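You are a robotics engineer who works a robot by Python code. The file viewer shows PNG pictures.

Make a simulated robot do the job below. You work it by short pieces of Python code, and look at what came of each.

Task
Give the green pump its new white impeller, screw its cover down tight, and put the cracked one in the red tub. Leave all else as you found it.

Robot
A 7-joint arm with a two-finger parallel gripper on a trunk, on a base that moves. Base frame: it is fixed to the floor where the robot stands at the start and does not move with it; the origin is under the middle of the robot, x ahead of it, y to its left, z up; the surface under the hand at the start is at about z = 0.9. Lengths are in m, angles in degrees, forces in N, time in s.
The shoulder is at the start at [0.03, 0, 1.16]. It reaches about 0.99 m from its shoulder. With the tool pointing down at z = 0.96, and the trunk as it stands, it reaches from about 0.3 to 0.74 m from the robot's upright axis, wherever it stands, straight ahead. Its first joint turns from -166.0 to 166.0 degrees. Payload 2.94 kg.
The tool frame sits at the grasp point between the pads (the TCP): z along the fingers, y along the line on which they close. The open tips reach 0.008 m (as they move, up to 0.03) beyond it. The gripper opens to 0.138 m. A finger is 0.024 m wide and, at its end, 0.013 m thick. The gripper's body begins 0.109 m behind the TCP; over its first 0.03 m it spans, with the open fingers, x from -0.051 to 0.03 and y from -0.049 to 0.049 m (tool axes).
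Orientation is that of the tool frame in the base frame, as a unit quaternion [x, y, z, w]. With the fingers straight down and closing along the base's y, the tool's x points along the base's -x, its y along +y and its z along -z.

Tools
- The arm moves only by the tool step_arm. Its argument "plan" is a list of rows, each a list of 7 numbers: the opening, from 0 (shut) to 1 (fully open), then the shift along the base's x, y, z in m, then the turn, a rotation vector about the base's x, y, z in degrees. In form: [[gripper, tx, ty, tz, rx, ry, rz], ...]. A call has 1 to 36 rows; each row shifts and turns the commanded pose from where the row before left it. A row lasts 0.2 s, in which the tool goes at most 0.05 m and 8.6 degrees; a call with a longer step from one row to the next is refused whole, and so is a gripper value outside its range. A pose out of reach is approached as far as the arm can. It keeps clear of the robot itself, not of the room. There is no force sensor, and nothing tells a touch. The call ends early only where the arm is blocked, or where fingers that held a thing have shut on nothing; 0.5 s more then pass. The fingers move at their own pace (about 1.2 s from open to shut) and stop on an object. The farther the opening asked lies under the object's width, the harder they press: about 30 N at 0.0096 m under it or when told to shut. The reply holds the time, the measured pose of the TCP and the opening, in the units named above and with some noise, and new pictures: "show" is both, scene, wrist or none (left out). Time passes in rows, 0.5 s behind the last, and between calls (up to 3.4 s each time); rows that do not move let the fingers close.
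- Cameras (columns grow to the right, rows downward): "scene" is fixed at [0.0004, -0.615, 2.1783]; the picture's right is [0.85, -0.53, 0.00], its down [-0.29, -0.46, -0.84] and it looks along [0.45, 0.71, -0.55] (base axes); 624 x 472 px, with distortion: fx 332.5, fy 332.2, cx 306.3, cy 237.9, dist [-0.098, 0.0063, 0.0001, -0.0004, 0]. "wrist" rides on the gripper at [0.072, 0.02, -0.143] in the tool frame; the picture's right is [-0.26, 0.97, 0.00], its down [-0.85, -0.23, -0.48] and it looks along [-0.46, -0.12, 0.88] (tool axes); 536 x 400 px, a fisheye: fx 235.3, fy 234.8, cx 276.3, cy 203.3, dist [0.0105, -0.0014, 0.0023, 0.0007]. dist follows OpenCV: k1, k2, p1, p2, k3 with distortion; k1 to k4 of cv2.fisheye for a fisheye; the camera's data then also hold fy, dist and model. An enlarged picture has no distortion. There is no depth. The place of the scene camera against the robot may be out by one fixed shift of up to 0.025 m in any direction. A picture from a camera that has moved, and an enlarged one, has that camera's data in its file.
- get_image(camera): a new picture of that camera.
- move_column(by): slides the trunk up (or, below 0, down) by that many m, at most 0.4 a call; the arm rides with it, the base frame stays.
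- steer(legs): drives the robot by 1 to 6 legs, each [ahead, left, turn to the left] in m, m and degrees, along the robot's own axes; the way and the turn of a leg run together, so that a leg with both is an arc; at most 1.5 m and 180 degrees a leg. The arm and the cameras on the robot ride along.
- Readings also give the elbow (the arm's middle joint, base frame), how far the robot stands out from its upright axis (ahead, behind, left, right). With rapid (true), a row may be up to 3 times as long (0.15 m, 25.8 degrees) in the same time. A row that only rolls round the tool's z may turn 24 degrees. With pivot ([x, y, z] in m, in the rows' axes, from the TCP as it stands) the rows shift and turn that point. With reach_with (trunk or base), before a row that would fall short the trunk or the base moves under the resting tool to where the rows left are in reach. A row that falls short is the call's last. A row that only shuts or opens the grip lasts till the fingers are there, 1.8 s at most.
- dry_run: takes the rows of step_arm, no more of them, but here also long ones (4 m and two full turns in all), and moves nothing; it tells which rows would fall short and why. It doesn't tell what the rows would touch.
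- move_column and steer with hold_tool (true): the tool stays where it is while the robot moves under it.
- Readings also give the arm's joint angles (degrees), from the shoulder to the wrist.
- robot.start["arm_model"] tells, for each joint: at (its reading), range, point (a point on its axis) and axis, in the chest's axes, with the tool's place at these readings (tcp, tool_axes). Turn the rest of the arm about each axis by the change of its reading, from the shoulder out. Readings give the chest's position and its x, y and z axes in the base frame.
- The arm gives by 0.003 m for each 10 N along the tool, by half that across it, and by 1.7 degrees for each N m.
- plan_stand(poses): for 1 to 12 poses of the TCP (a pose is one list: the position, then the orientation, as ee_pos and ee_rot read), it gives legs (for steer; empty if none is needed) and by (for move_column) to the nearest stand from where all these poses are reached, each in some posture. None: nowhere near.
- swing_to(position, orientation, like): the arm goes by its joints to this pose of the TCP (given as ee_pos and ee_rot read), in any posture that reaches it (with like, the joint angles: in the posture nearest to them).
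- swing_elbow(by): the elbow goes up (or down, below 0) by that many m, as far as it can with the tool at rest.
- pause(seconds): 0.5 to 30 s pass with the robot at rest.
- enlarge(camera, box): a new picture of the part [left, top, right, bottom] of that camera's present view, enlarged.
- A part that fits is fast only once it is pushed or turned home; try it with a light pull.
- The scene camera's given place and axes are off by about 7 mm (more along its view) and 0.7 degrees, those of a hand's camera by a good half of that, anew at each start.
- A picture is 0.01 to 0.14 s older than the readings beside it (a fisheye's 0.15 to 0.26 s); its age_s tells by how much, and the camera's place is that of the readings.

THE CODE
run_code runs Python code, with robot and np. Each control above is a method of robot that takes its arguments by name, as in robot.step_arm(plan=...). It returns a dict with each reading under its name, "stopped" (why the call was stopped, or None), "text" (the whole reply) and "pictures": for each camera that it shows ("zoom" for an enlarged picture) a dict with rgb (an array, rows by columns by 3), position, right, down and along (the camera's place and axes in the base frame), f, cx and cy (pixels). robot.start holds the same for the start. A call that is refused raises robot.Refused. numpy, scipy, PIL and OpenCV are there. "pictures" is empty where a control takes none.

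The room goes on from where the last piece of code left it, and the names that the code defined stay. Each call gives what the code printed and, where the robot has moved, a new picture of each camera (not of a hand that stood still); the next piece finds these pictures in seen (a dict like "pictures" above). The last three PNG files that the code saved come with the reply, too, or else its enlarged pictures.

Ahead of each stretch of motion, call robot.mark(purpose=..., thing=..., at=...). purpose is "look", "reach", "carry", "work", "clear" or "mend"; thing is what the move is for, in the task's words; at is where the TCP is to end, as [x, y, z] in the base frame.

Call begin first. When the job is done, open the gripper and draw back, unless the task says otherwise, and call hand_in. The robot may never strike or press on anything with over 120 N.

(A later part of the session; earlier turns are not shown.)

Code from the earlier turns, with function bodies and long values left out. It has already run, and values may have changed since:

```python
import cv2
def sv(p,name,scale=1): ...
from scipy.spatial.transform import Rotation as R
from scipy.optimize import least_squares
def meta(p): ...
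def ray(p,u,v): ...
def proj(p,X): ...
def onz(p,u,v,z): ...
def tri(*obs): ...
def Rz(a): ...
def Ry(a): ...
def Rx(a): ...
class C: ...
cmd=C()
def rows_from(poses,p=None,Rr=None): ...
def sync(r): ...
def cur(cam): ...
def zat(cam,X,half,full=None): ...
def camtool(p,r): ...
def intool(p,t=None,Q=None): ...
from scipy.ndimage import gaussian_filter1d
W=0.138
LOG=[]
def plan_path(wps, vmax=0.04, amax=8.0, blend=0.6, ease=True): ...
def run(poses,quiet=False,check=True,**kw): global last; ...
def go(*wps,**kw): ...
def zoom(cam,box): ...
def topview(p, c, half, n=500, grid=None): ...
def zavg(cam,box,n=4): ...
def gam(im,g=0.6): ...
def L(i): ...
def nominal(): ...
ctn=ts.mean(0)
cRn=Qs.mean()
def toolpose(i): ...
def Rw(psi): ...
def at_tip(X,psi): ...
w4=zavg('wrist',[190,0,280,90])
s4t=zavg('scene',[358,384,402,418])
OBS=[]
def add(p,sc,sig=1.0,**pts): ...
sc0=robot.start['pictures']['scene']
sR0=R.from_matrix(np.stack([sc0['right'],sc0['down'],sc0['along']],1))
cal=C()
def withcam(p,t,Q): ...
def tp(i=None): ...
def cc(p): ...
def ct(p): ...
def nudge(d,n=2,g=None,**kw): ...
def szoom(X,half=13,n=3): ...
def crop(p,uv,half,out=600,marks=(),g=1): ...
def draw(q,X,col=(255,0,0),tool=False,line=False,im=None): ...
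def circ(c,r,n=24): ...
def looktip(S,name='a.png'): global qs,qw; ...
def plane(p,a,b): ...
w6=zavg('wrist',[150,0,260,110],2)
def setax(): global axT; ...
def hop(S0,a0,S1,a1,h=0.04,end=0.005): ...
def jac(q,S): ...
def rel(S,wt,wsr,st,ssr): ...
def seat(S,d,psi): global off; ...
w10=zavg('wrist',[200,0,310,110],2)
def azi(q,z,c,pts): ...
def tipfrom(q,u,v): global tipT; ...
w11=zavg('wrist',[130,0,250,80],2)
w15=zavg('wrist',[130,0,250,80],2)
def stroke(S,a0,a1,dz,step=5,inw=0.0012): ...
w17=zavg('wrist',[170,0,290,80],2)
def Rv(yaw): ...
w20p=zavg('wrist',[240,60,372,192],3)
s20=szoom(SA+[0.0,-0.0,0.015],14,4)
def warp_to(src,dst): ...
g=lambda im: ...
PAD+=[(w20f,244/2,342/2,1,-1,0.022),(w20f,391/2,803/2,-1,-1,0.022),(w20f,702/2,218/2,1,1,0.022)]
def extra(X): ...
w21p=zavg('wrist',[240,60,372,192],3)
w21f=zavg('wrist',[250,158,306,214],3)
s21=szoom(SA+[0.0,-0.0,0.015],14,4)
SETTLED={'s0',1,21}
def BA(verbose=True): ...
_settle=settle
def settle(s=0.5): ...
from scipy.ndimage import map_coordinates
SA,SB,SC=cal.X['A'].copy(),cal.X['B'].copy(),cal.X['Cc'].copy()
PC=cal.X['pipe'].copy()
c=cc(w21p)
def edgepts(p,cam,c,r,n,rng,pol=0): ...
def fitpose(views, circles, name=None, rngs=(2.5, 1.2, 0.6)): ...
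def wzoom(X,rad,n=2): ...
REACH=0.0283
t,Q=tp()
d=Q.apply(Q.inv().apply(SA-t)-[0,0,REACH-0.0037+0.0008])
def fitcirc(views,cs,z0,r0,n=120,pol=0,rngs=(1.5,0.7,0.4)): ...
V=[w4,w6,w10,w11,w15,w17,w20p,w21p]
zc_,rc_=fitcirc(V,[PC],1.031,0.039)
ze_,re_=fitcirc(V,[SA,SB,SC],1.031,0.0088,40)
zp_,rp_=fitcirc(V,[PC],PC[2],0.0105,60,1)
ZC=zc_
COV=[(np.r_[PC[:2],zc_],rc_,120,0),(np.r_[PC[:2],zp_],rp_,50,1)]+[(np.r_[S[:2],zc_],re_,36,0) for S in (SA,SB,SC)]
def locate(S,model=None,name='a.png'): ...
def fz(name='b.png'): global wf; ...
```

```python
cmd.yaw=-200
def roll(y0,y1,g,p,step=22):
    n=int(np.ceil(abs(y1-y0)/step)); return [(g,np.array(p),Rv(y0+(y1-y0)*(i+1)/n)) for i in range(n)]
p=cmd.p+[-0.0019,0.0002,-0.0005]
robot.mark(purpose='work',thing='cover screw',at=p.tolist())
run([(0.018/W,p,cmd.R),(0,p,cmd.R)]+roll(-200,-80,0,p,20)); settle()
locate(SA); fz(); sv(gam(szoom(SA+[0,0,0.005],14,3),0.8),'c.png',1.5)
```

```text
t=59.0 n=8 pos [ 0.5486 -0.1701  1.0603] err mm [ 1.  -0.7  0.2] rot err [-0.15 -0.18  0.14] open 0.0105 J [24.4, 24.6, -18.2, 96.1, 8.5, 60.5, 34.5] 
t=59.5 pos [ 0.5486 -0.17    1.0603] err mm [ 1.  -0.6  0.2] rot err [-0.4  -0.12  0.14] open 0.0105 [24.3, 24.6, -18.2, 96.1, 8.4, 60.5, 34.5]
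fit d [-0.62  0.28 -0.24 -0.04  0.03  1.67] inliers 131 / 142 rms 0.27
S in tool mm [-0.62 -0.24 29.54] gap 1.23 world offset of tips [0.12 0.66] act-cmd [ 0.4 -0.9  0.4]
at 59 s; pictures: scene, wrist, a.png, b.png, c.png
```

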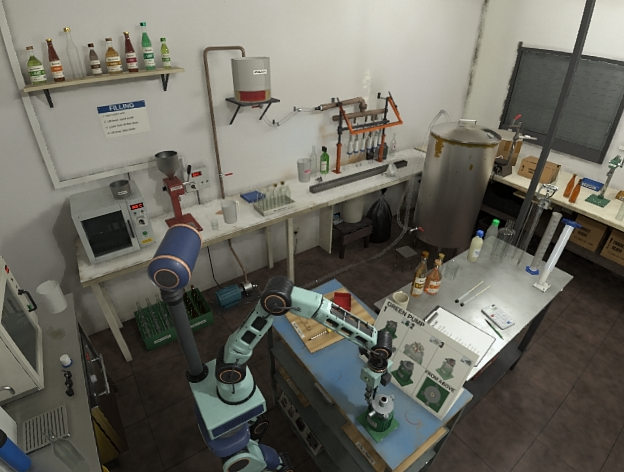

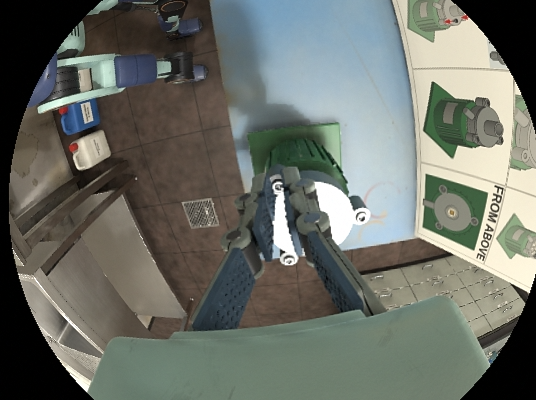

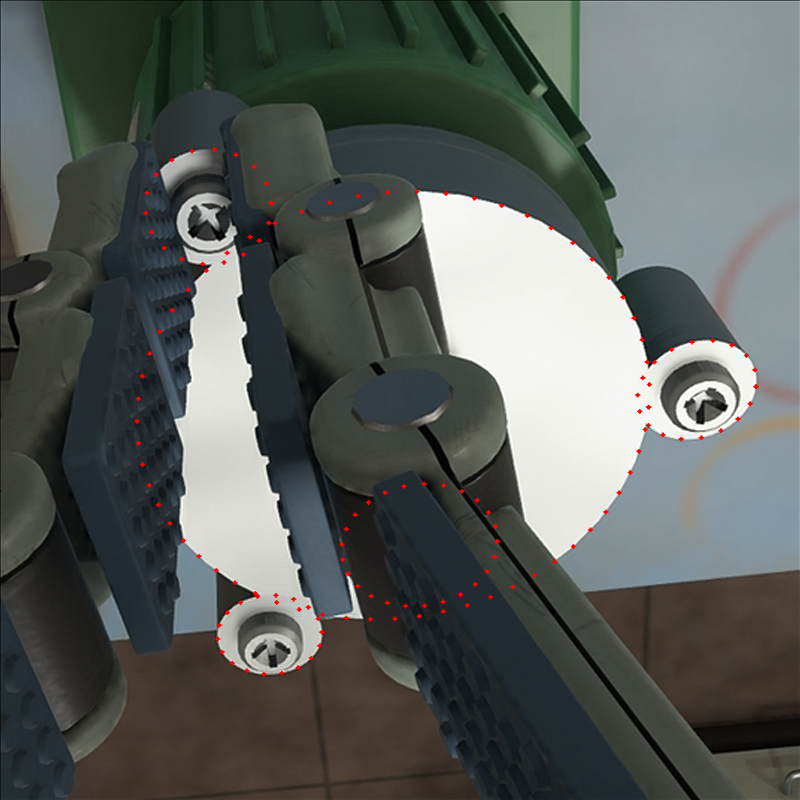

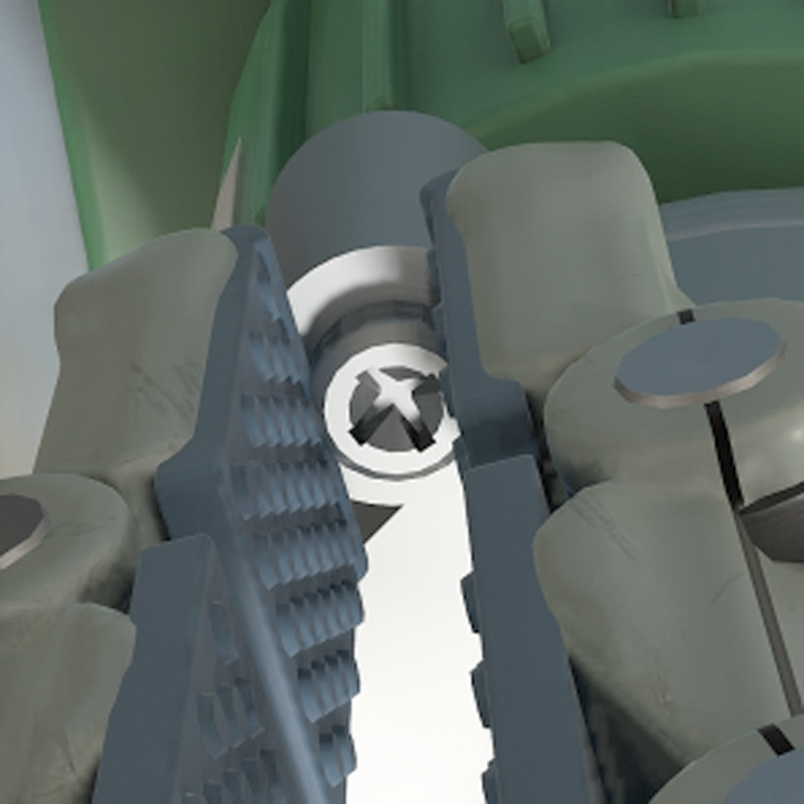

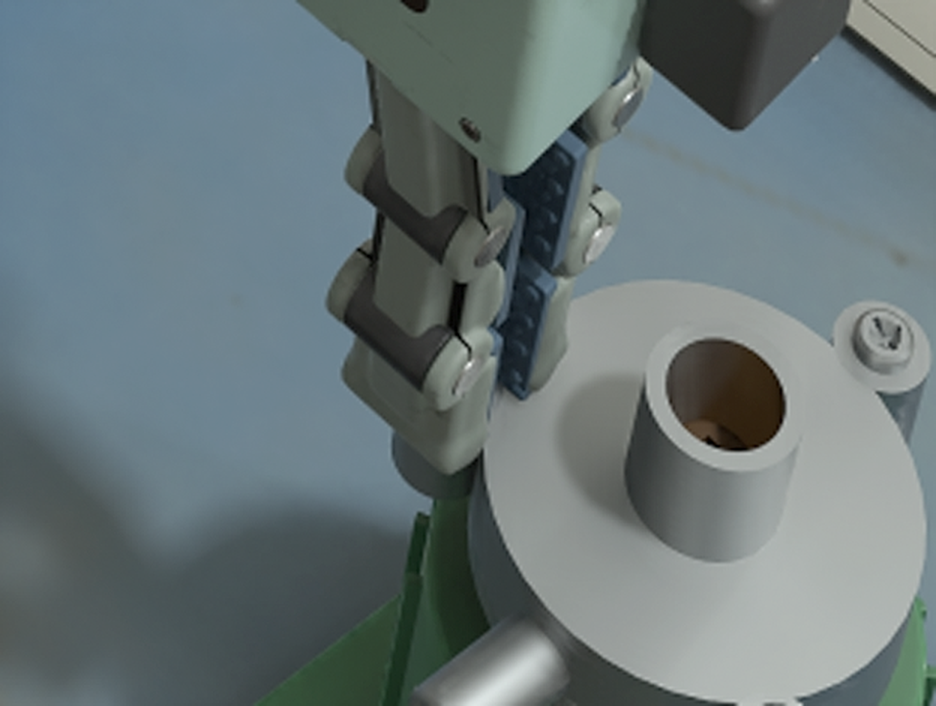

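```python
GO=0.017/W; YL,YH=-215,120
p=cmd.p+[0,0,0.0003]
run([(0,p,cmd.R)][:0]+roll(-80,YH,0,cmd.p,22.5))
def rewind(y0,y1,p=None):
    p=cmd.p.copy() if p is None else p
    return [(GO,cmd.p.copy(),Rv(y0))]+roll(y0,y1,GO,cmd.p,23.95)
run(rewind(YH,YL)); settle(); locate(SA); fz()
def headz(S,p=None):
    p=p or wf; best=[]
    cam=cc(p)
    for z_ in np.arange(ZC+0.003,ZC+0.016,0.0001):
        a=np.linspace(0,2*np.pi,72,endpoint=False); D=np.stack([np.cos(a),np.sin(a),0*a],1); g_=p['rgb'].mean(2); sc=0
        v=[]
        for r_ in (RT-0.00025,RT+0.00025):
            uv=proj(cam,np.r_[S[:2],z_]+r_*D); v.append(map_coordinates(g_,[uv[:,1],uv[:,0]],order=1))
        best.append((np.mean(v[1]-v[0]),z_))
    s,z_=max(best); print('head top above cover',round((z_-ZC)*1000,2),'score',round(s,1)); return z_
RT=0.0027
headz(SA); 
t_=w21f; headz(SA,w21f)
```

```text
t=61.6 n=9 pos [ 0.5497 -0.1707  1.0604] err mm [ 2.1 -1.3  0.3] rot err [-0.53 -0.23 -0.16] open 0.0105 J [53.4, 24.5, 19.4, 96.3, -9.4, 60.4, -151.0] 
t=65.3 n=15 pos [ 0.5491 -0.1701  1.0603] err mm [ 1.5 -0.7  0.2] rot err [-0.51 -0.08 -0.53] open 0.0172 J [2.8, 31.1, -48.4, 96.2, 25.1, 63.8, 157.1] 
t=65.8 pos [ 0.5491 -0.17    1.0603] err mm [ 1.5 -0.6  0.2] rot err [-0.62 -0.05 -0.53] open 0.0172 [2.7, 31.1, -48.4, 96.3, 25.1, 63.7, 157.1]
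fit d [ 0.23 -0.78  0.22  1.14  1.75  2.33] inliers 233 / 234 rms 0.23
S in tool mm [ 0.07 -0.15 29.68] gap 1.38 world offset of tips [-0.14 -0.07] act-cmd [ 0.2 -1.5  0.6]
head top above cover 4.3 score 15.3
head top above cover 3.3 score 13.2
at 66 s; pictures: scene, wrist, a.png, b.png
```

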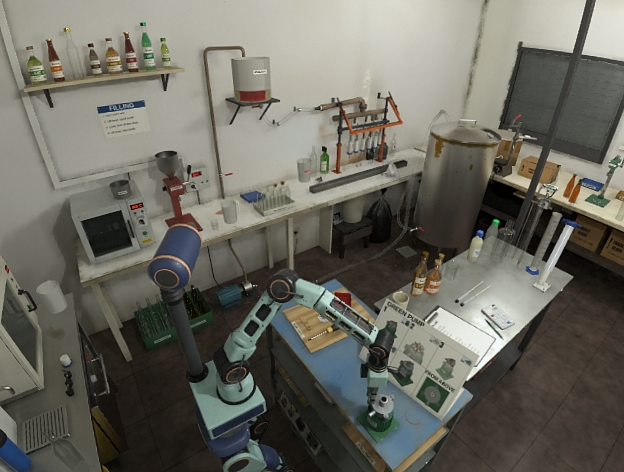

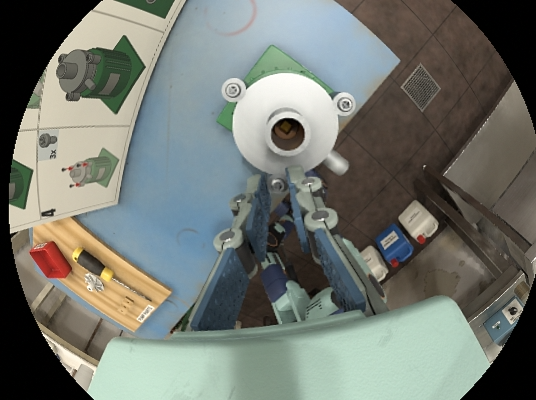

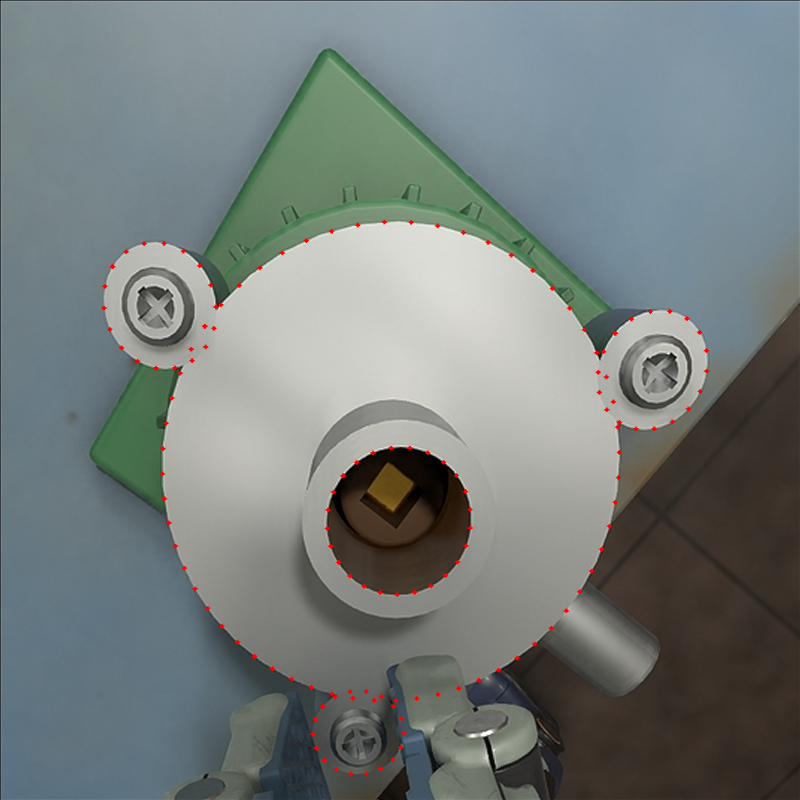

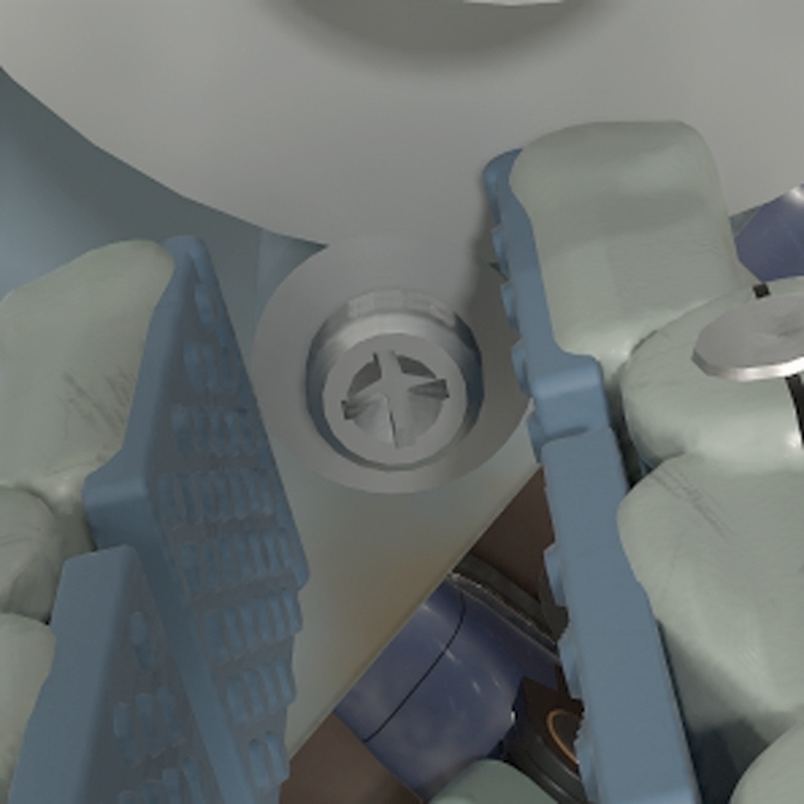

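```python
def fitxy(p,c,r,pol=0,n=72,rngs=(0.7,0.4),free_r=True):
    cam=cc(p); x=np.r_[np.array(c[:2]),r]*1e3
    for mm in rngs:
        c3=np.r_[x[:2]*1e-3,c[2]]; X,U,N=edgepts(p,cam,c3,x[2]*1e-3,n,max(2,mm*1e-3*p['f']/np.linalg.norm(c3-cam['position'])),pol); D=(X-c3)/(x[2]*1e-3)
        er=lambda x:np.r_[((proj(cam,np.r_[x[:2]*1e-3,c[2]]+D*x[2]*1e-3)-U)*N).sum(1),(x[2]-r*1e3)*(3 if free_r else 100)]
        x=least_squares(er,x,loss='soft_l1',f_scale=0.5).x
    return np.r_[x[:2]*1e-3,c[2]],x[2]*1e-3,int((abs(er(x))<1).sum())
def boost(p):
    q=dict(p); g_=p['rgb'].astype(float); m=np.median(g_[200:330,200:330]); q['rgb']=(g_-m)*3+128; return q
def headz(S,p=None):
    p=boost(p or wf); cam=cc(p); E,re,ne=fitxy(p,np.r_[S[:2],ZC],re_,free_r=False)
    a=np.linspace(0,2*np.pi,72,endpoint=False); D=np.stack([np.cos(a),np.sin(a),0*a],1); g_=p['rgb'].mean(2); best=[]
    def ring(z_,r_): uv=proj(cam,np.r_[E[:2],z_]+r_*D); return map_coordinates(g_,[uv[:,1],uv[:,0]],order=1)
    for z_ in np.arange(ZC+0.003,ZC+0.014,0.0001):
        best.append((np.sqrt(abs(ring(z_,0.0038)-ring(z_,0.0042))).mean()+np.sqrt(abs(ring(z_,0.0025)-ring(z_,0.0029))).mean(),z_))
    z_=max(best)[1]; Hh,rh,nh=fitxy(p,np.r_[E[:2],z_],0.004,rngs=(0.35,0.3))
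    o=cam['position']; dv=Hh-o; s=((E-o)[:2]@dv[:2])/(dv[:2]@dv[:2]); X=o+s*dv
    print('head top above cover mm',round((X[2]-ZC)*1000,2),'(coarse',round((z_-ZC)*1000,1),') r',round(rh*1e3,2),ne,nh,'side',round(np.linalg.norm((X-E)[:2])*1e3,2)); return X[2]-ZC
headz(SA,w21f); headz(SA)
def unscrew(p): return [(GO,p,cmd.R),(0,p,cmd.R)]+roll(YL,YH,0,p,22.5)
run(unscrew(cmd.p+[0,0,0.0003])+rewind(YH,YL)[:0]); run(rewind(YH,YL)); settle(); locate(SA,name=None); fz(); headz(SA)
z=zavg('wrist',[20,60,80,140]); sv(z,'c.png',1.5)
```

```text
head top above cover mm 4.23 (coarse 3.5 ) r 4.34 57 54 side 0.01
head top above cover mm 4.91 (coarse 4.2 ) r 4.33 36 69 side 0.07
t=70.0 n=17 pos [ 0.5483 -0.1696  1.0604] err mm [ 0.7 -0.2 -0. ] rot err [-0.1   0.06 -0.51] open 0.0107 J [52.3, 24.7, 18.0, 95.8, -8.6, 60.9, -151.2] 
t=73.6 n=15 pos [ 0.5481 -0.1693  1.0602] err mm [ 0.5  0.1 -0.2] rot err [-0.33  0.1  -0.38] open 0.0167 J [3.4, 30.9, -47.6, 96.0, 24.8, 64.3, 157.3] 
t=74.1 pos [ 0.548  -0.1694  1.0602] err mm [ 0.4 -0.  -0.2] rot err [-0.22  0.07 -0.53] open 0.0165 [3.4, 30.9, -47.6, 96.0, 24.9, 64.2, 157.4]
fit d [ 0.76  0.12 -0.4   2.09  1.56  0.97] inliers 229 / 230 rms 0.23
S in tool mm [ 1.35  0.31 29.82] gap 1.52 world offset of tips [-0.91  1.03] act-cmd [-0.5 -0.7  0.4]
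head top above cover mm 5.45 (coarse 5.1 ) r 4.14 35 31 side 0.04
at 74 s; pictures: scene, wrist, b.png, c.png
```

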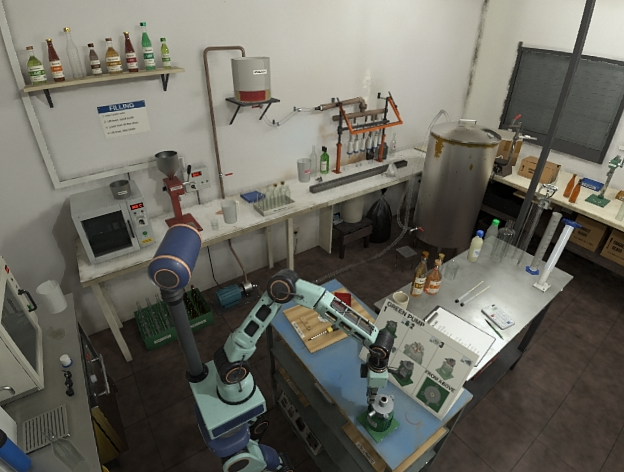

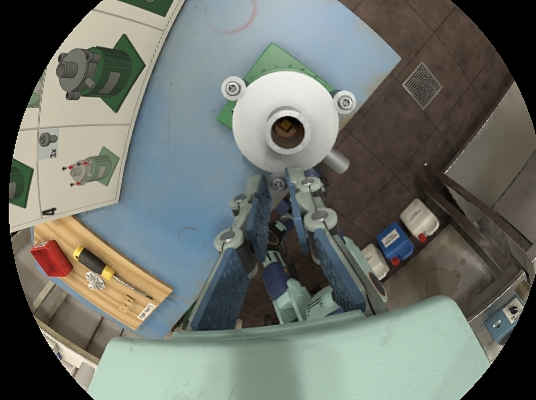

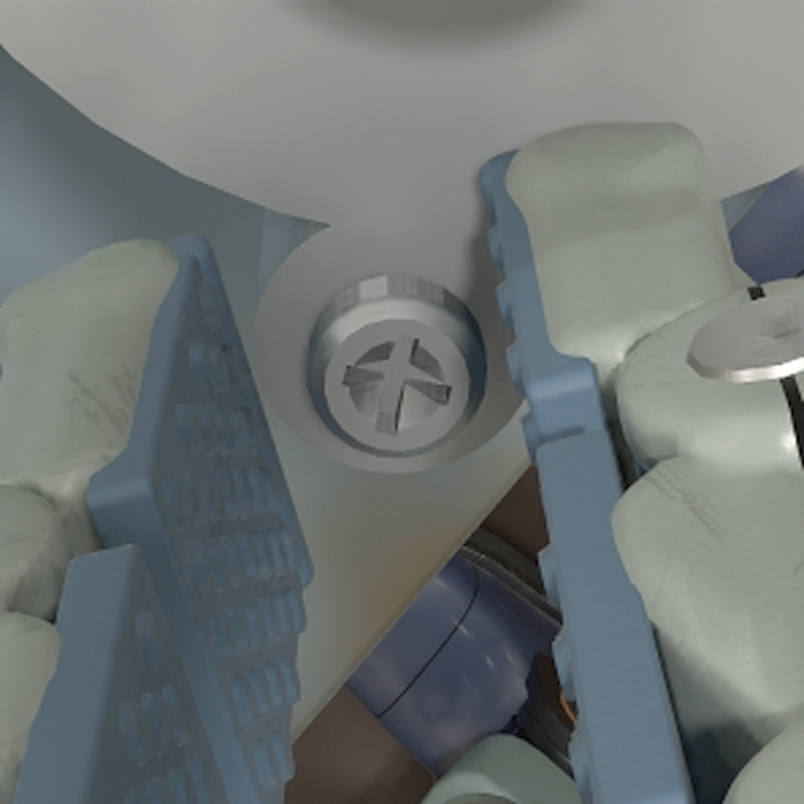

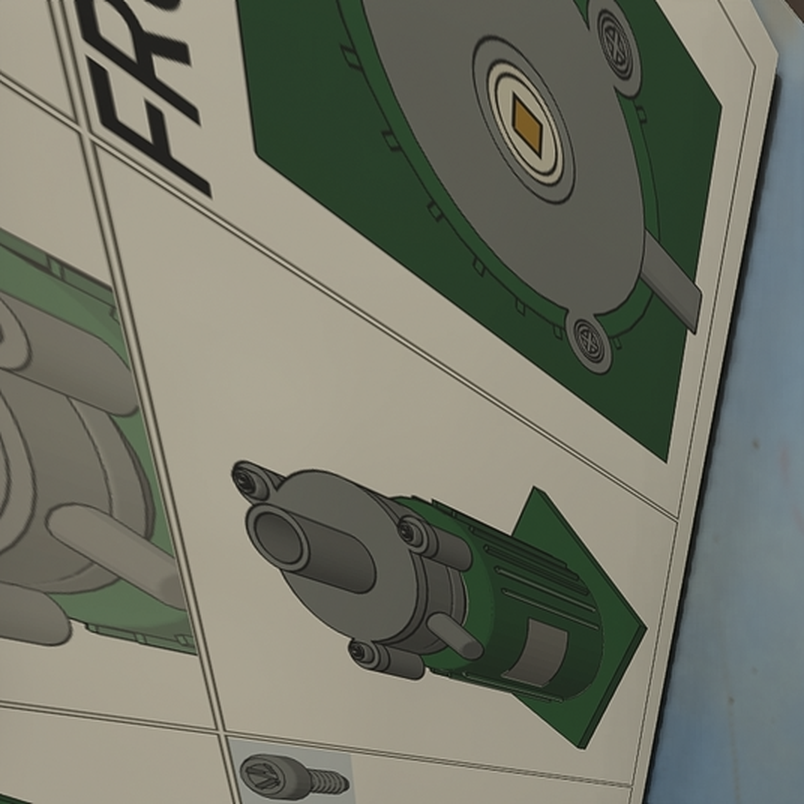

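```python
z=zavg('wrist',[34,119,70,155],3); sv(z,'a.png',1.5); zi=z
q=crop(w15,(160,215),70,700,g=0.6)
for dz in (0,0.004,0.005,0.006): draw(q,circ(np.r_[SA[:2],ZC-dz],re_,24)[2:9],(255,0,0))
q2=crop(w6,(385,160),50,700,g=0.45)
for dz in (0,0.004,0.005,0.006): draw(q2,circ(np.r_[SA[:2],ZC-dz],re_,24)[9:16],(255,0,0))
sv(np.hstack([q['rgb'],q2['rgb']]),'b.png')
```

```text
at 74 s; pictures: a.png, b.png
```

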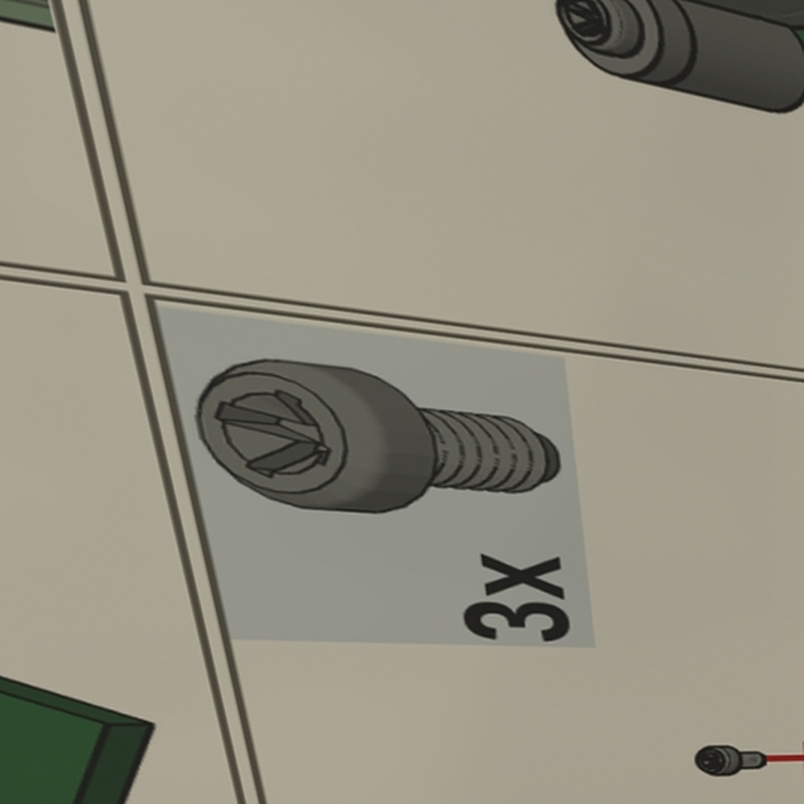

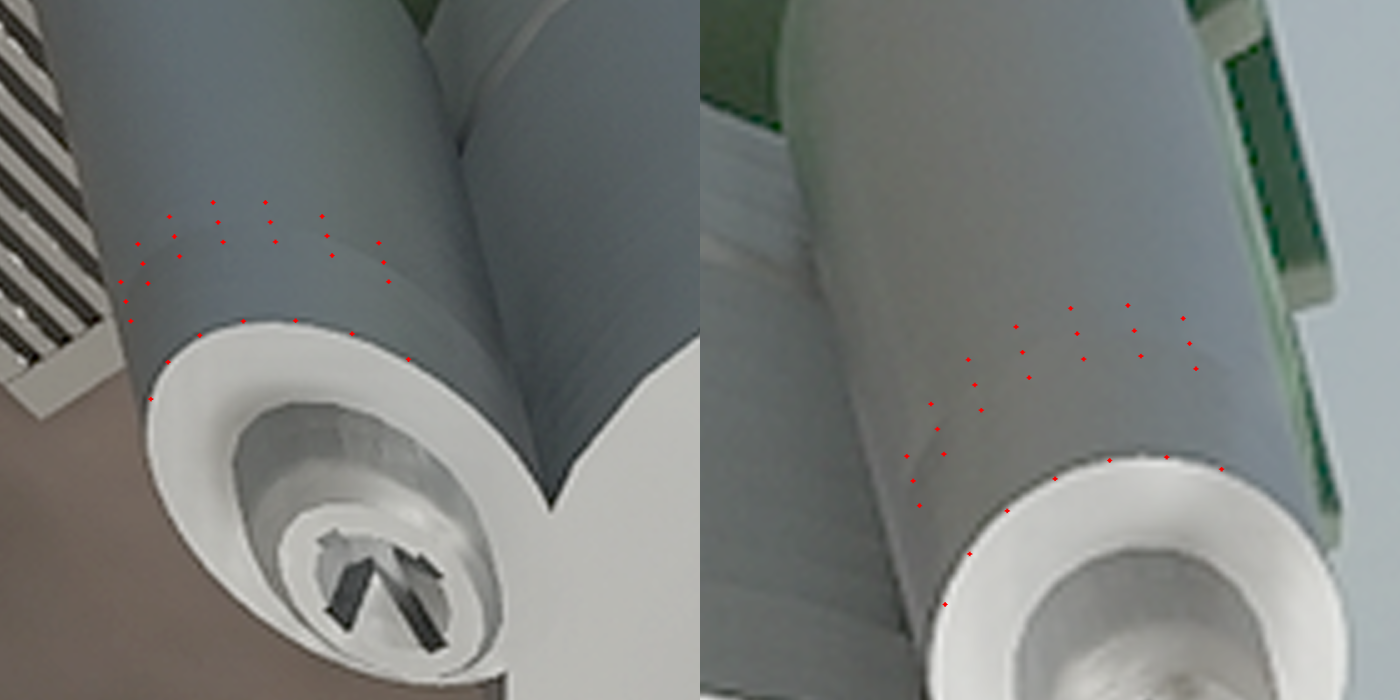

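```python
def unscrew(p): return [(0,cmd.p.copy(),cmd.R),(0,p,cmd.R)]+roll(YL,YH,0,p,22.5)
run(unscrew(cmd.p+[0.0003,-0.0003,0.0005])+[]); run(rewind(YH,YL)); run(unscrew(cmd.p+[0,0,0.0007])); settle(); locate(SA,name=None); fz('a.png')
nudge([0,0,0.003],1); settle(); locate(SA,name='c.png'); fz()
```

```text
t=78.4 n=17 pos [ 0.5479 -0.1691  1.0603] err mm [ 0.   0.6 -0.6] rot err [-0.06 -0.1  -0.26] open 0.0108 J [52.8, 24.6, 18.6, 96.0, -8.8, 60.8, -151.5] 
t=82.1 n=15 pos [ 0.5481 -0.1696  1.0603] err mm [ 0.2  0.1 -0.6] rot err [ 0.    0.   -0.64] open 0.0171 J [3.7, 30.8, -47.3, 96.1, 24.8, 64.1, 157.5] 
t=86.1 n=17 pos [ 0.5483 -0.1695  1.0607] err mm [ 0.4  0.2 -0.9] rot err [-0.41 -0.03 -0.26] open 0.0107 J [52.6, 24.4, 18.5, 96.2, -9.0, 60.6, -151.1] 
t=86.6 pos [ 0.5483 -0.1696  1.0607] err mm [ 0.4  0.1 -0.9] rot err [-0.41 -0.03 -0.26] open 0.0107 [52.6, 24.4, 18.5, 96.2, -9.0, 60.6, -151.1]
fit d [-0.16 -0.14 -0.29  2.26  2.16  1.4 ] inliers 224 / 236 rms 0.23
S in tool mm [ 1.01 -0.18 30.37] gap 2.06 world offset of tips [-0.66  0.79] act-cmd [-0.6 -0.5 -0.2]
t=87.0 n=1 pos [ 0.5483 -0.1695  1.0608] err mm [ 0.4  0.2 -3.8] rot err [-0.41 -0.03 -0.41] open 0.0107 J [52.6, 24.2, 18.5, 96.4, -9.0, 60.5, -151.1] 
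t=87.5 pos [ 0.5482 -0.1695  1.0608] err mm [ 0.3  0.2 -3.8] rot err [-0.41 -0.03 -0.41] open 0.0107 [52.6, 24.2, 18.5, 96.4, -9.0, 60.5, -151.1]
fit d [-0.16 -0.17 -0.35  1.85  2.13  1.59] inliers 228 / 234 rms 0.25
S in tool mm [ 1.05 -0.19 30.38] gap 2.07 world offset of tips [-0.68  0.83] act-cmd [-0.7 -0.4 -3.2]
at 88 s; pictures: scene, wrist, a.png, c.png, b.png
```

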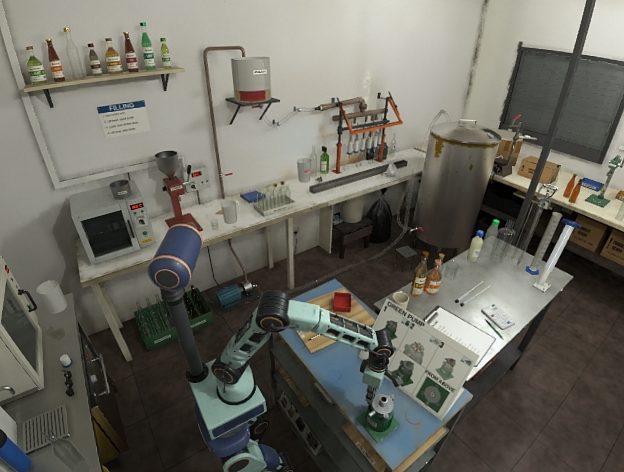

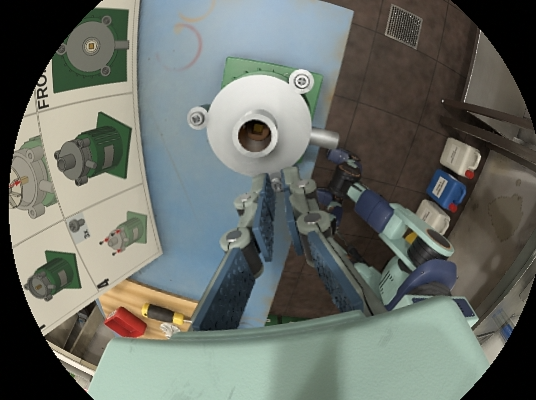

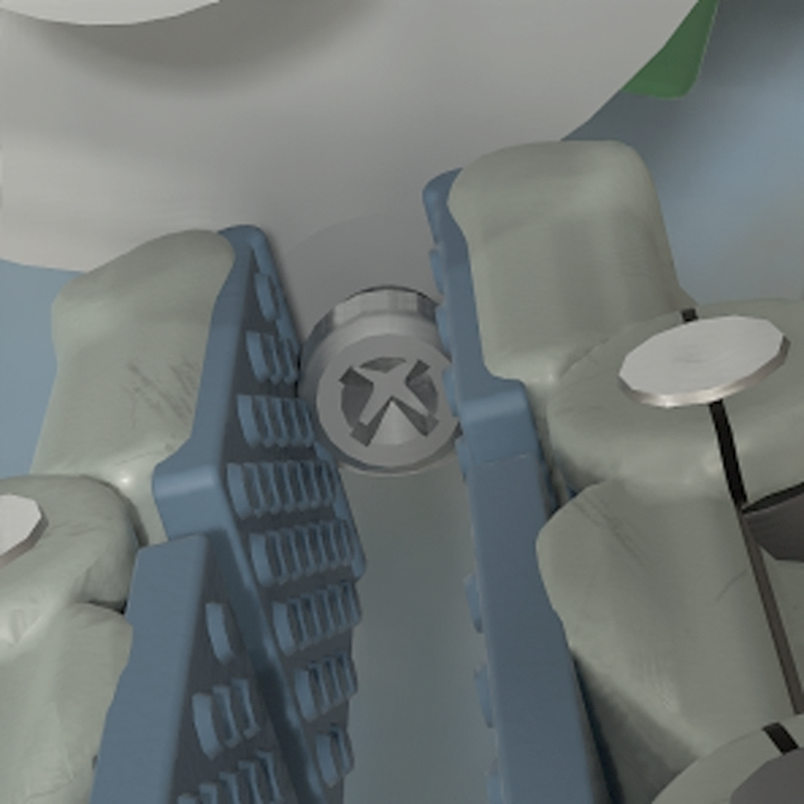

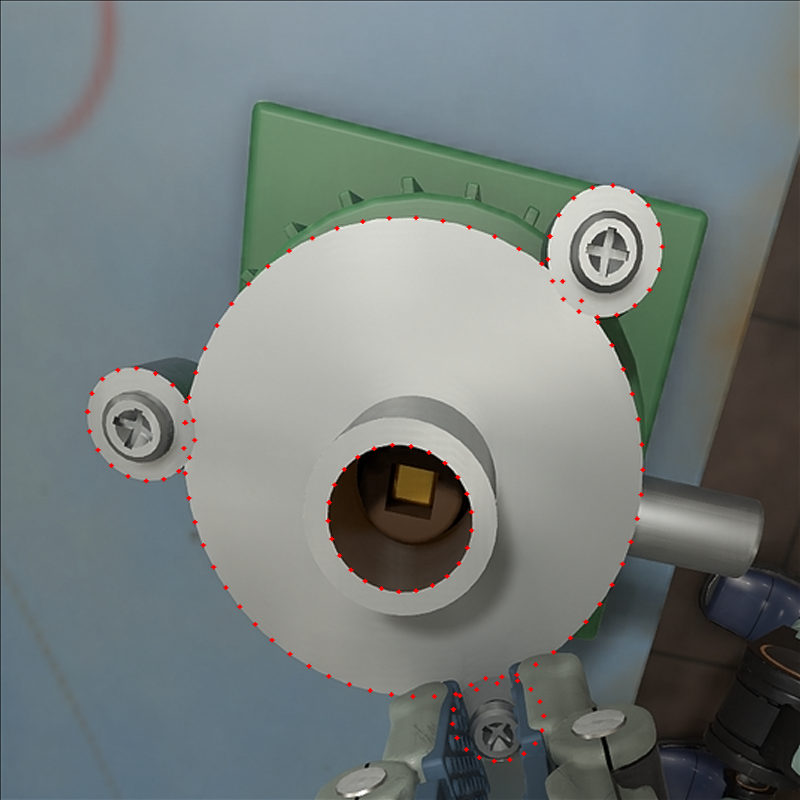

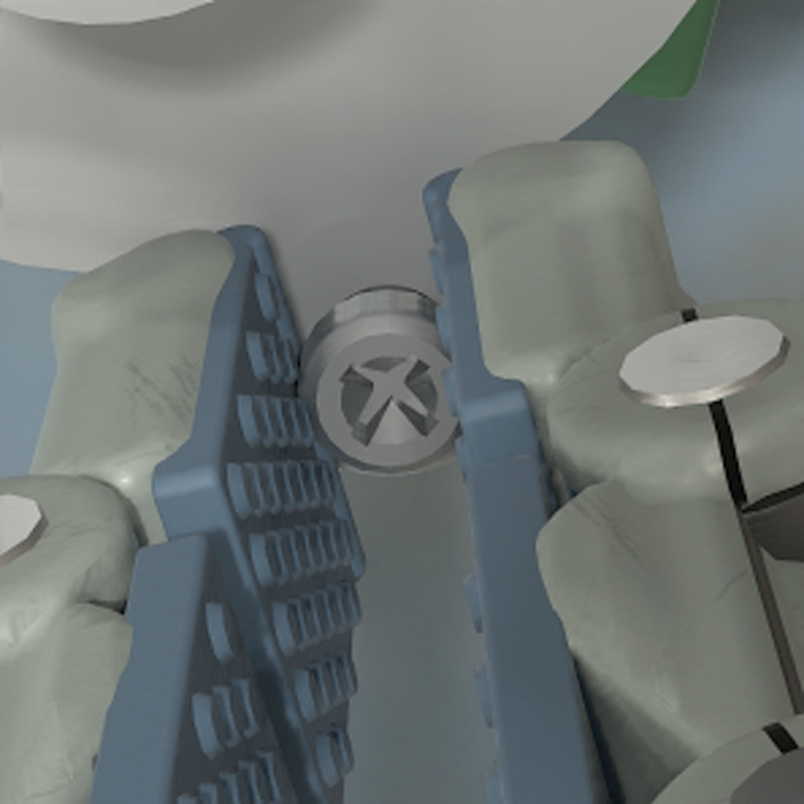

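```python
def out_stroke(prev_bias,bias=0.002):
    p=cmd.p-[0,0,prev_bias]; q=p+[0,0,bias+0.0007]
    ps=[(0,p,cmd.R),(GO,p,cmd.R)]+roll(YH,YL,GO,p,23.95)+[(GO,p,Rv(YL)),(0,p,Rv(YL)),(0,q,Rv(YL))]+roll(YL,YH,0,q,22.5)
    r=run(ps); return (r['ee_pos'][2]-cmd.p[2])
e=out_stroke(0.0035)
if e<-0.0013: e=out_stroke(0.002)
settle(); locate(SA,name=None); fz()
```

```text
t=95.7 n=34 pos [ 0.5487 -0.1704  1.0613] err mm [ 0.8 -0.7 -2.5] rot err [ 0.02  0.26 -0.26] open 0.0102 J [52.4, 24.7, 18.2, 95.6, -8.7, 61.2, -151.5] 
t=103.7 n=34 pos [ 0.5473 -0.1692  1.062 ] err mm [-0.6  0.5 -2.5] rot err [-0.26  0.02 -0.41] open 0.0106 J [52.3, 24.2, 18.0, 96.1, -8.6, 60.9, -151.4] 
t=104.2 pos [ 0.5475 -0.169   1.0618] err mm [-0.4  0.7 -2.7] rot err [-0.2   0.11 -0.67] open 0.0106 [52.2, 24.2, 17.9, 96.1, -8.5, 60.9, -151.2]
fit d [ 0.38 -0.65  0.12  2.1   0.46  3.25] inliers 212 / 240 rms 0.3
S in tool mm [ 1.08 -0.57 31.47] gap 3.17 world offset of tips [-1.02  0.66] act-cmd [-1.  -0.7 -2. ]
at 104 s; pictures: scene, wrist, b.png
```

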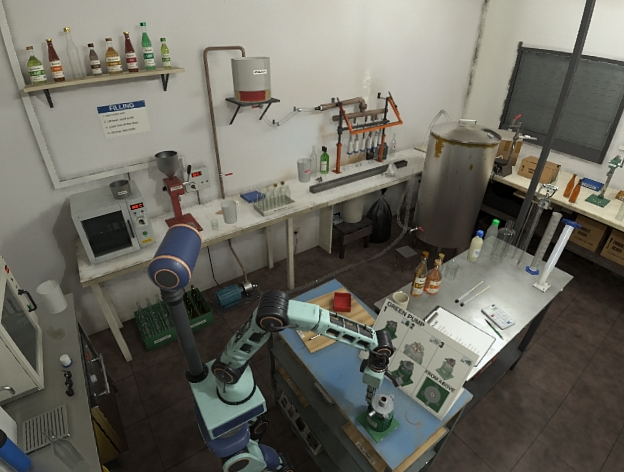

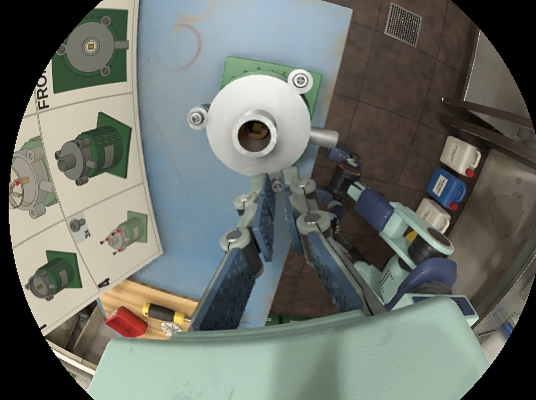

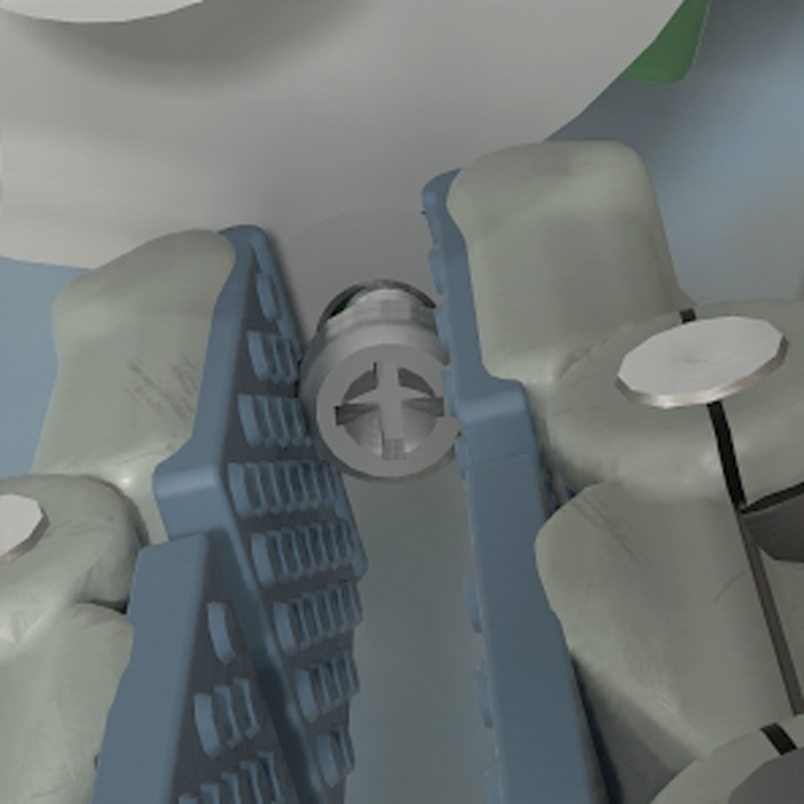

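```python
e=out_stroke(0.002)
settle(); locate(SA,name=None); fz(); sv(gam(szoom(SA+[0,0,0.005],14,3),0.8),'c.png',1.5)
```

```text
t=112.3 n=34 pos [ 0.5496 -0.1689  1.0626] err mm [ 1.7  0.8 -2.6] rot err [ 0.16  0.04 -0.51] open 0.0106 J [51.4, 24.3, 16.8, 95.5, -7.6, 61.3, -152.0] 
t=112.8 pos [ 0.5495 -0.1688  1.0629] err mm [ 1.6  0.9 -2.3] rot err [-0.04  0.16 -0.67] open 0.0106 [51.3, 24.3, 16.7, 95.6, -7.8, 61.4, -151.7]
fit d [ 0.59 -1.59 -0.37  3.12  0.39  6.95] inliers 200 / 224 rms 0.36
S in tool mm [-0.14  0.38 32.86] gap 4.56 world offset of tips [0.41 0.06] act-cmd [ 0.5 -1.4 -1.3]
at 113 s; pictures: scene, wrist, b.png, c.png
```

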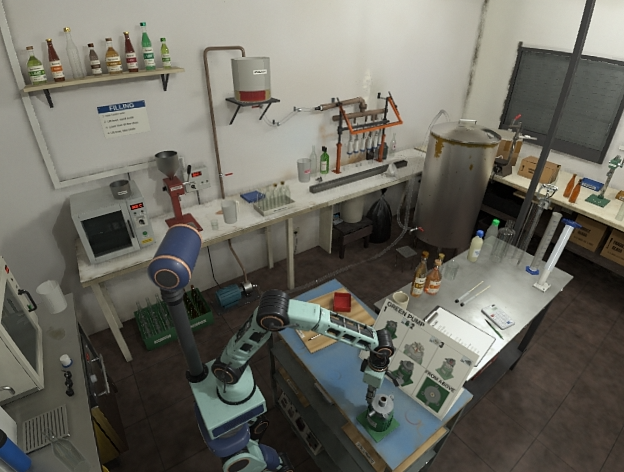

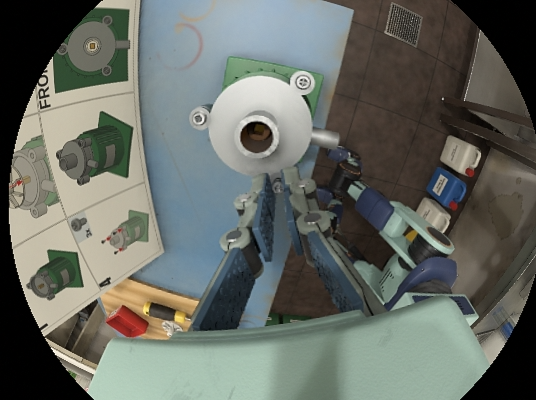

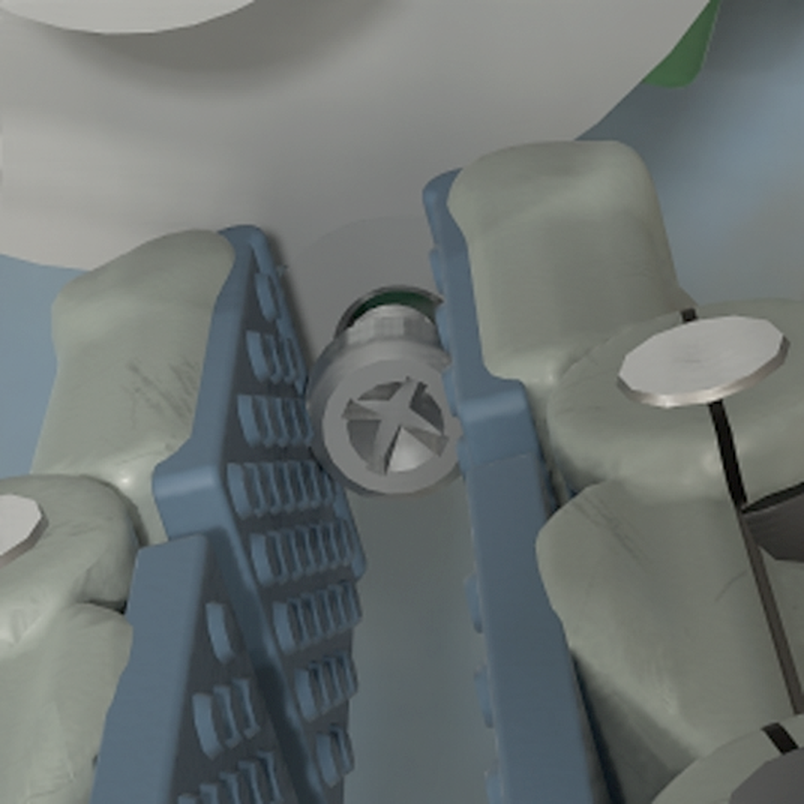

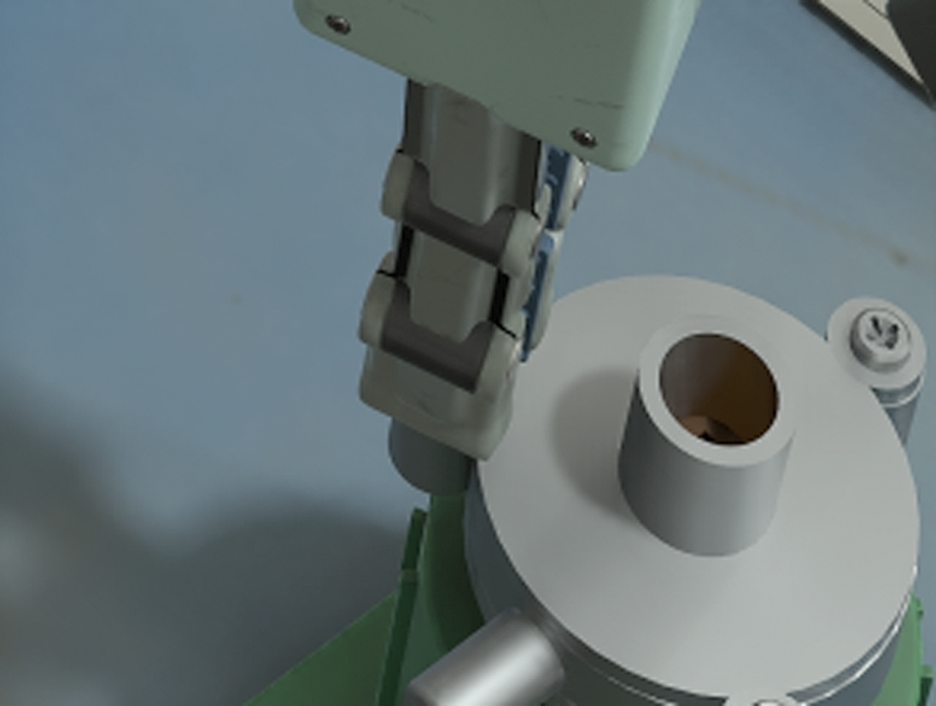

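```python
c=cc(wf)
for n,(u,v) in dict(hole_top=(400,286),hole_l=(335,335),ear_top=(400,216),head=(394,427)).items(): print(n,((onz(c,u/1.5,v/1.5,ZC)-SA)*1000).round(1))
for h in (8,9,10,11,12,13): print(h,proj(c,np.r_[SA[:2],ZC+h*1e-3])*1.5,proj(c,np.r_[SA[:2],ZC])*1.5)
z=zavg('wrist',[264,170,294,200],4); sv(gam(z,0.7),'a.png',2)
sN=zavg('scene',[358,384,402,418]); 
a=cv2.Canny(cv2.cvtColor(s4t['rgb'],cv2.COLOR_RGB2GRAY),15,40); im=sN['rgb'].copy(); im[a>0]=(255,0,0); sv(im,'b.png',2)
```

```text
hole_top [ 1.1 -3.9 -4.1]
hole_l [ 4.2  0.4 -4.1]
ear_top [ 2.3 -8.3 -4.1]
head [-1.   5.6 -4.1]
8 [[402.7146 398.6755]] [[401.4396 345.2455]]
9 [[402.8809 405.6452]] [[401.4396 345.2455]]
10 [[403.0488 412.6828]] [[401.4396 345.2455]]
11 [[403.2184 419.7891]] [[401.4396 345.2455]]
12 [[403.3897 426.9653]] [[401.4396 345.2455]]
13 [[403.5626 434.2123]] [[401.4396 345.2455]]
at 113 s; pictures: a.png, b.png
```

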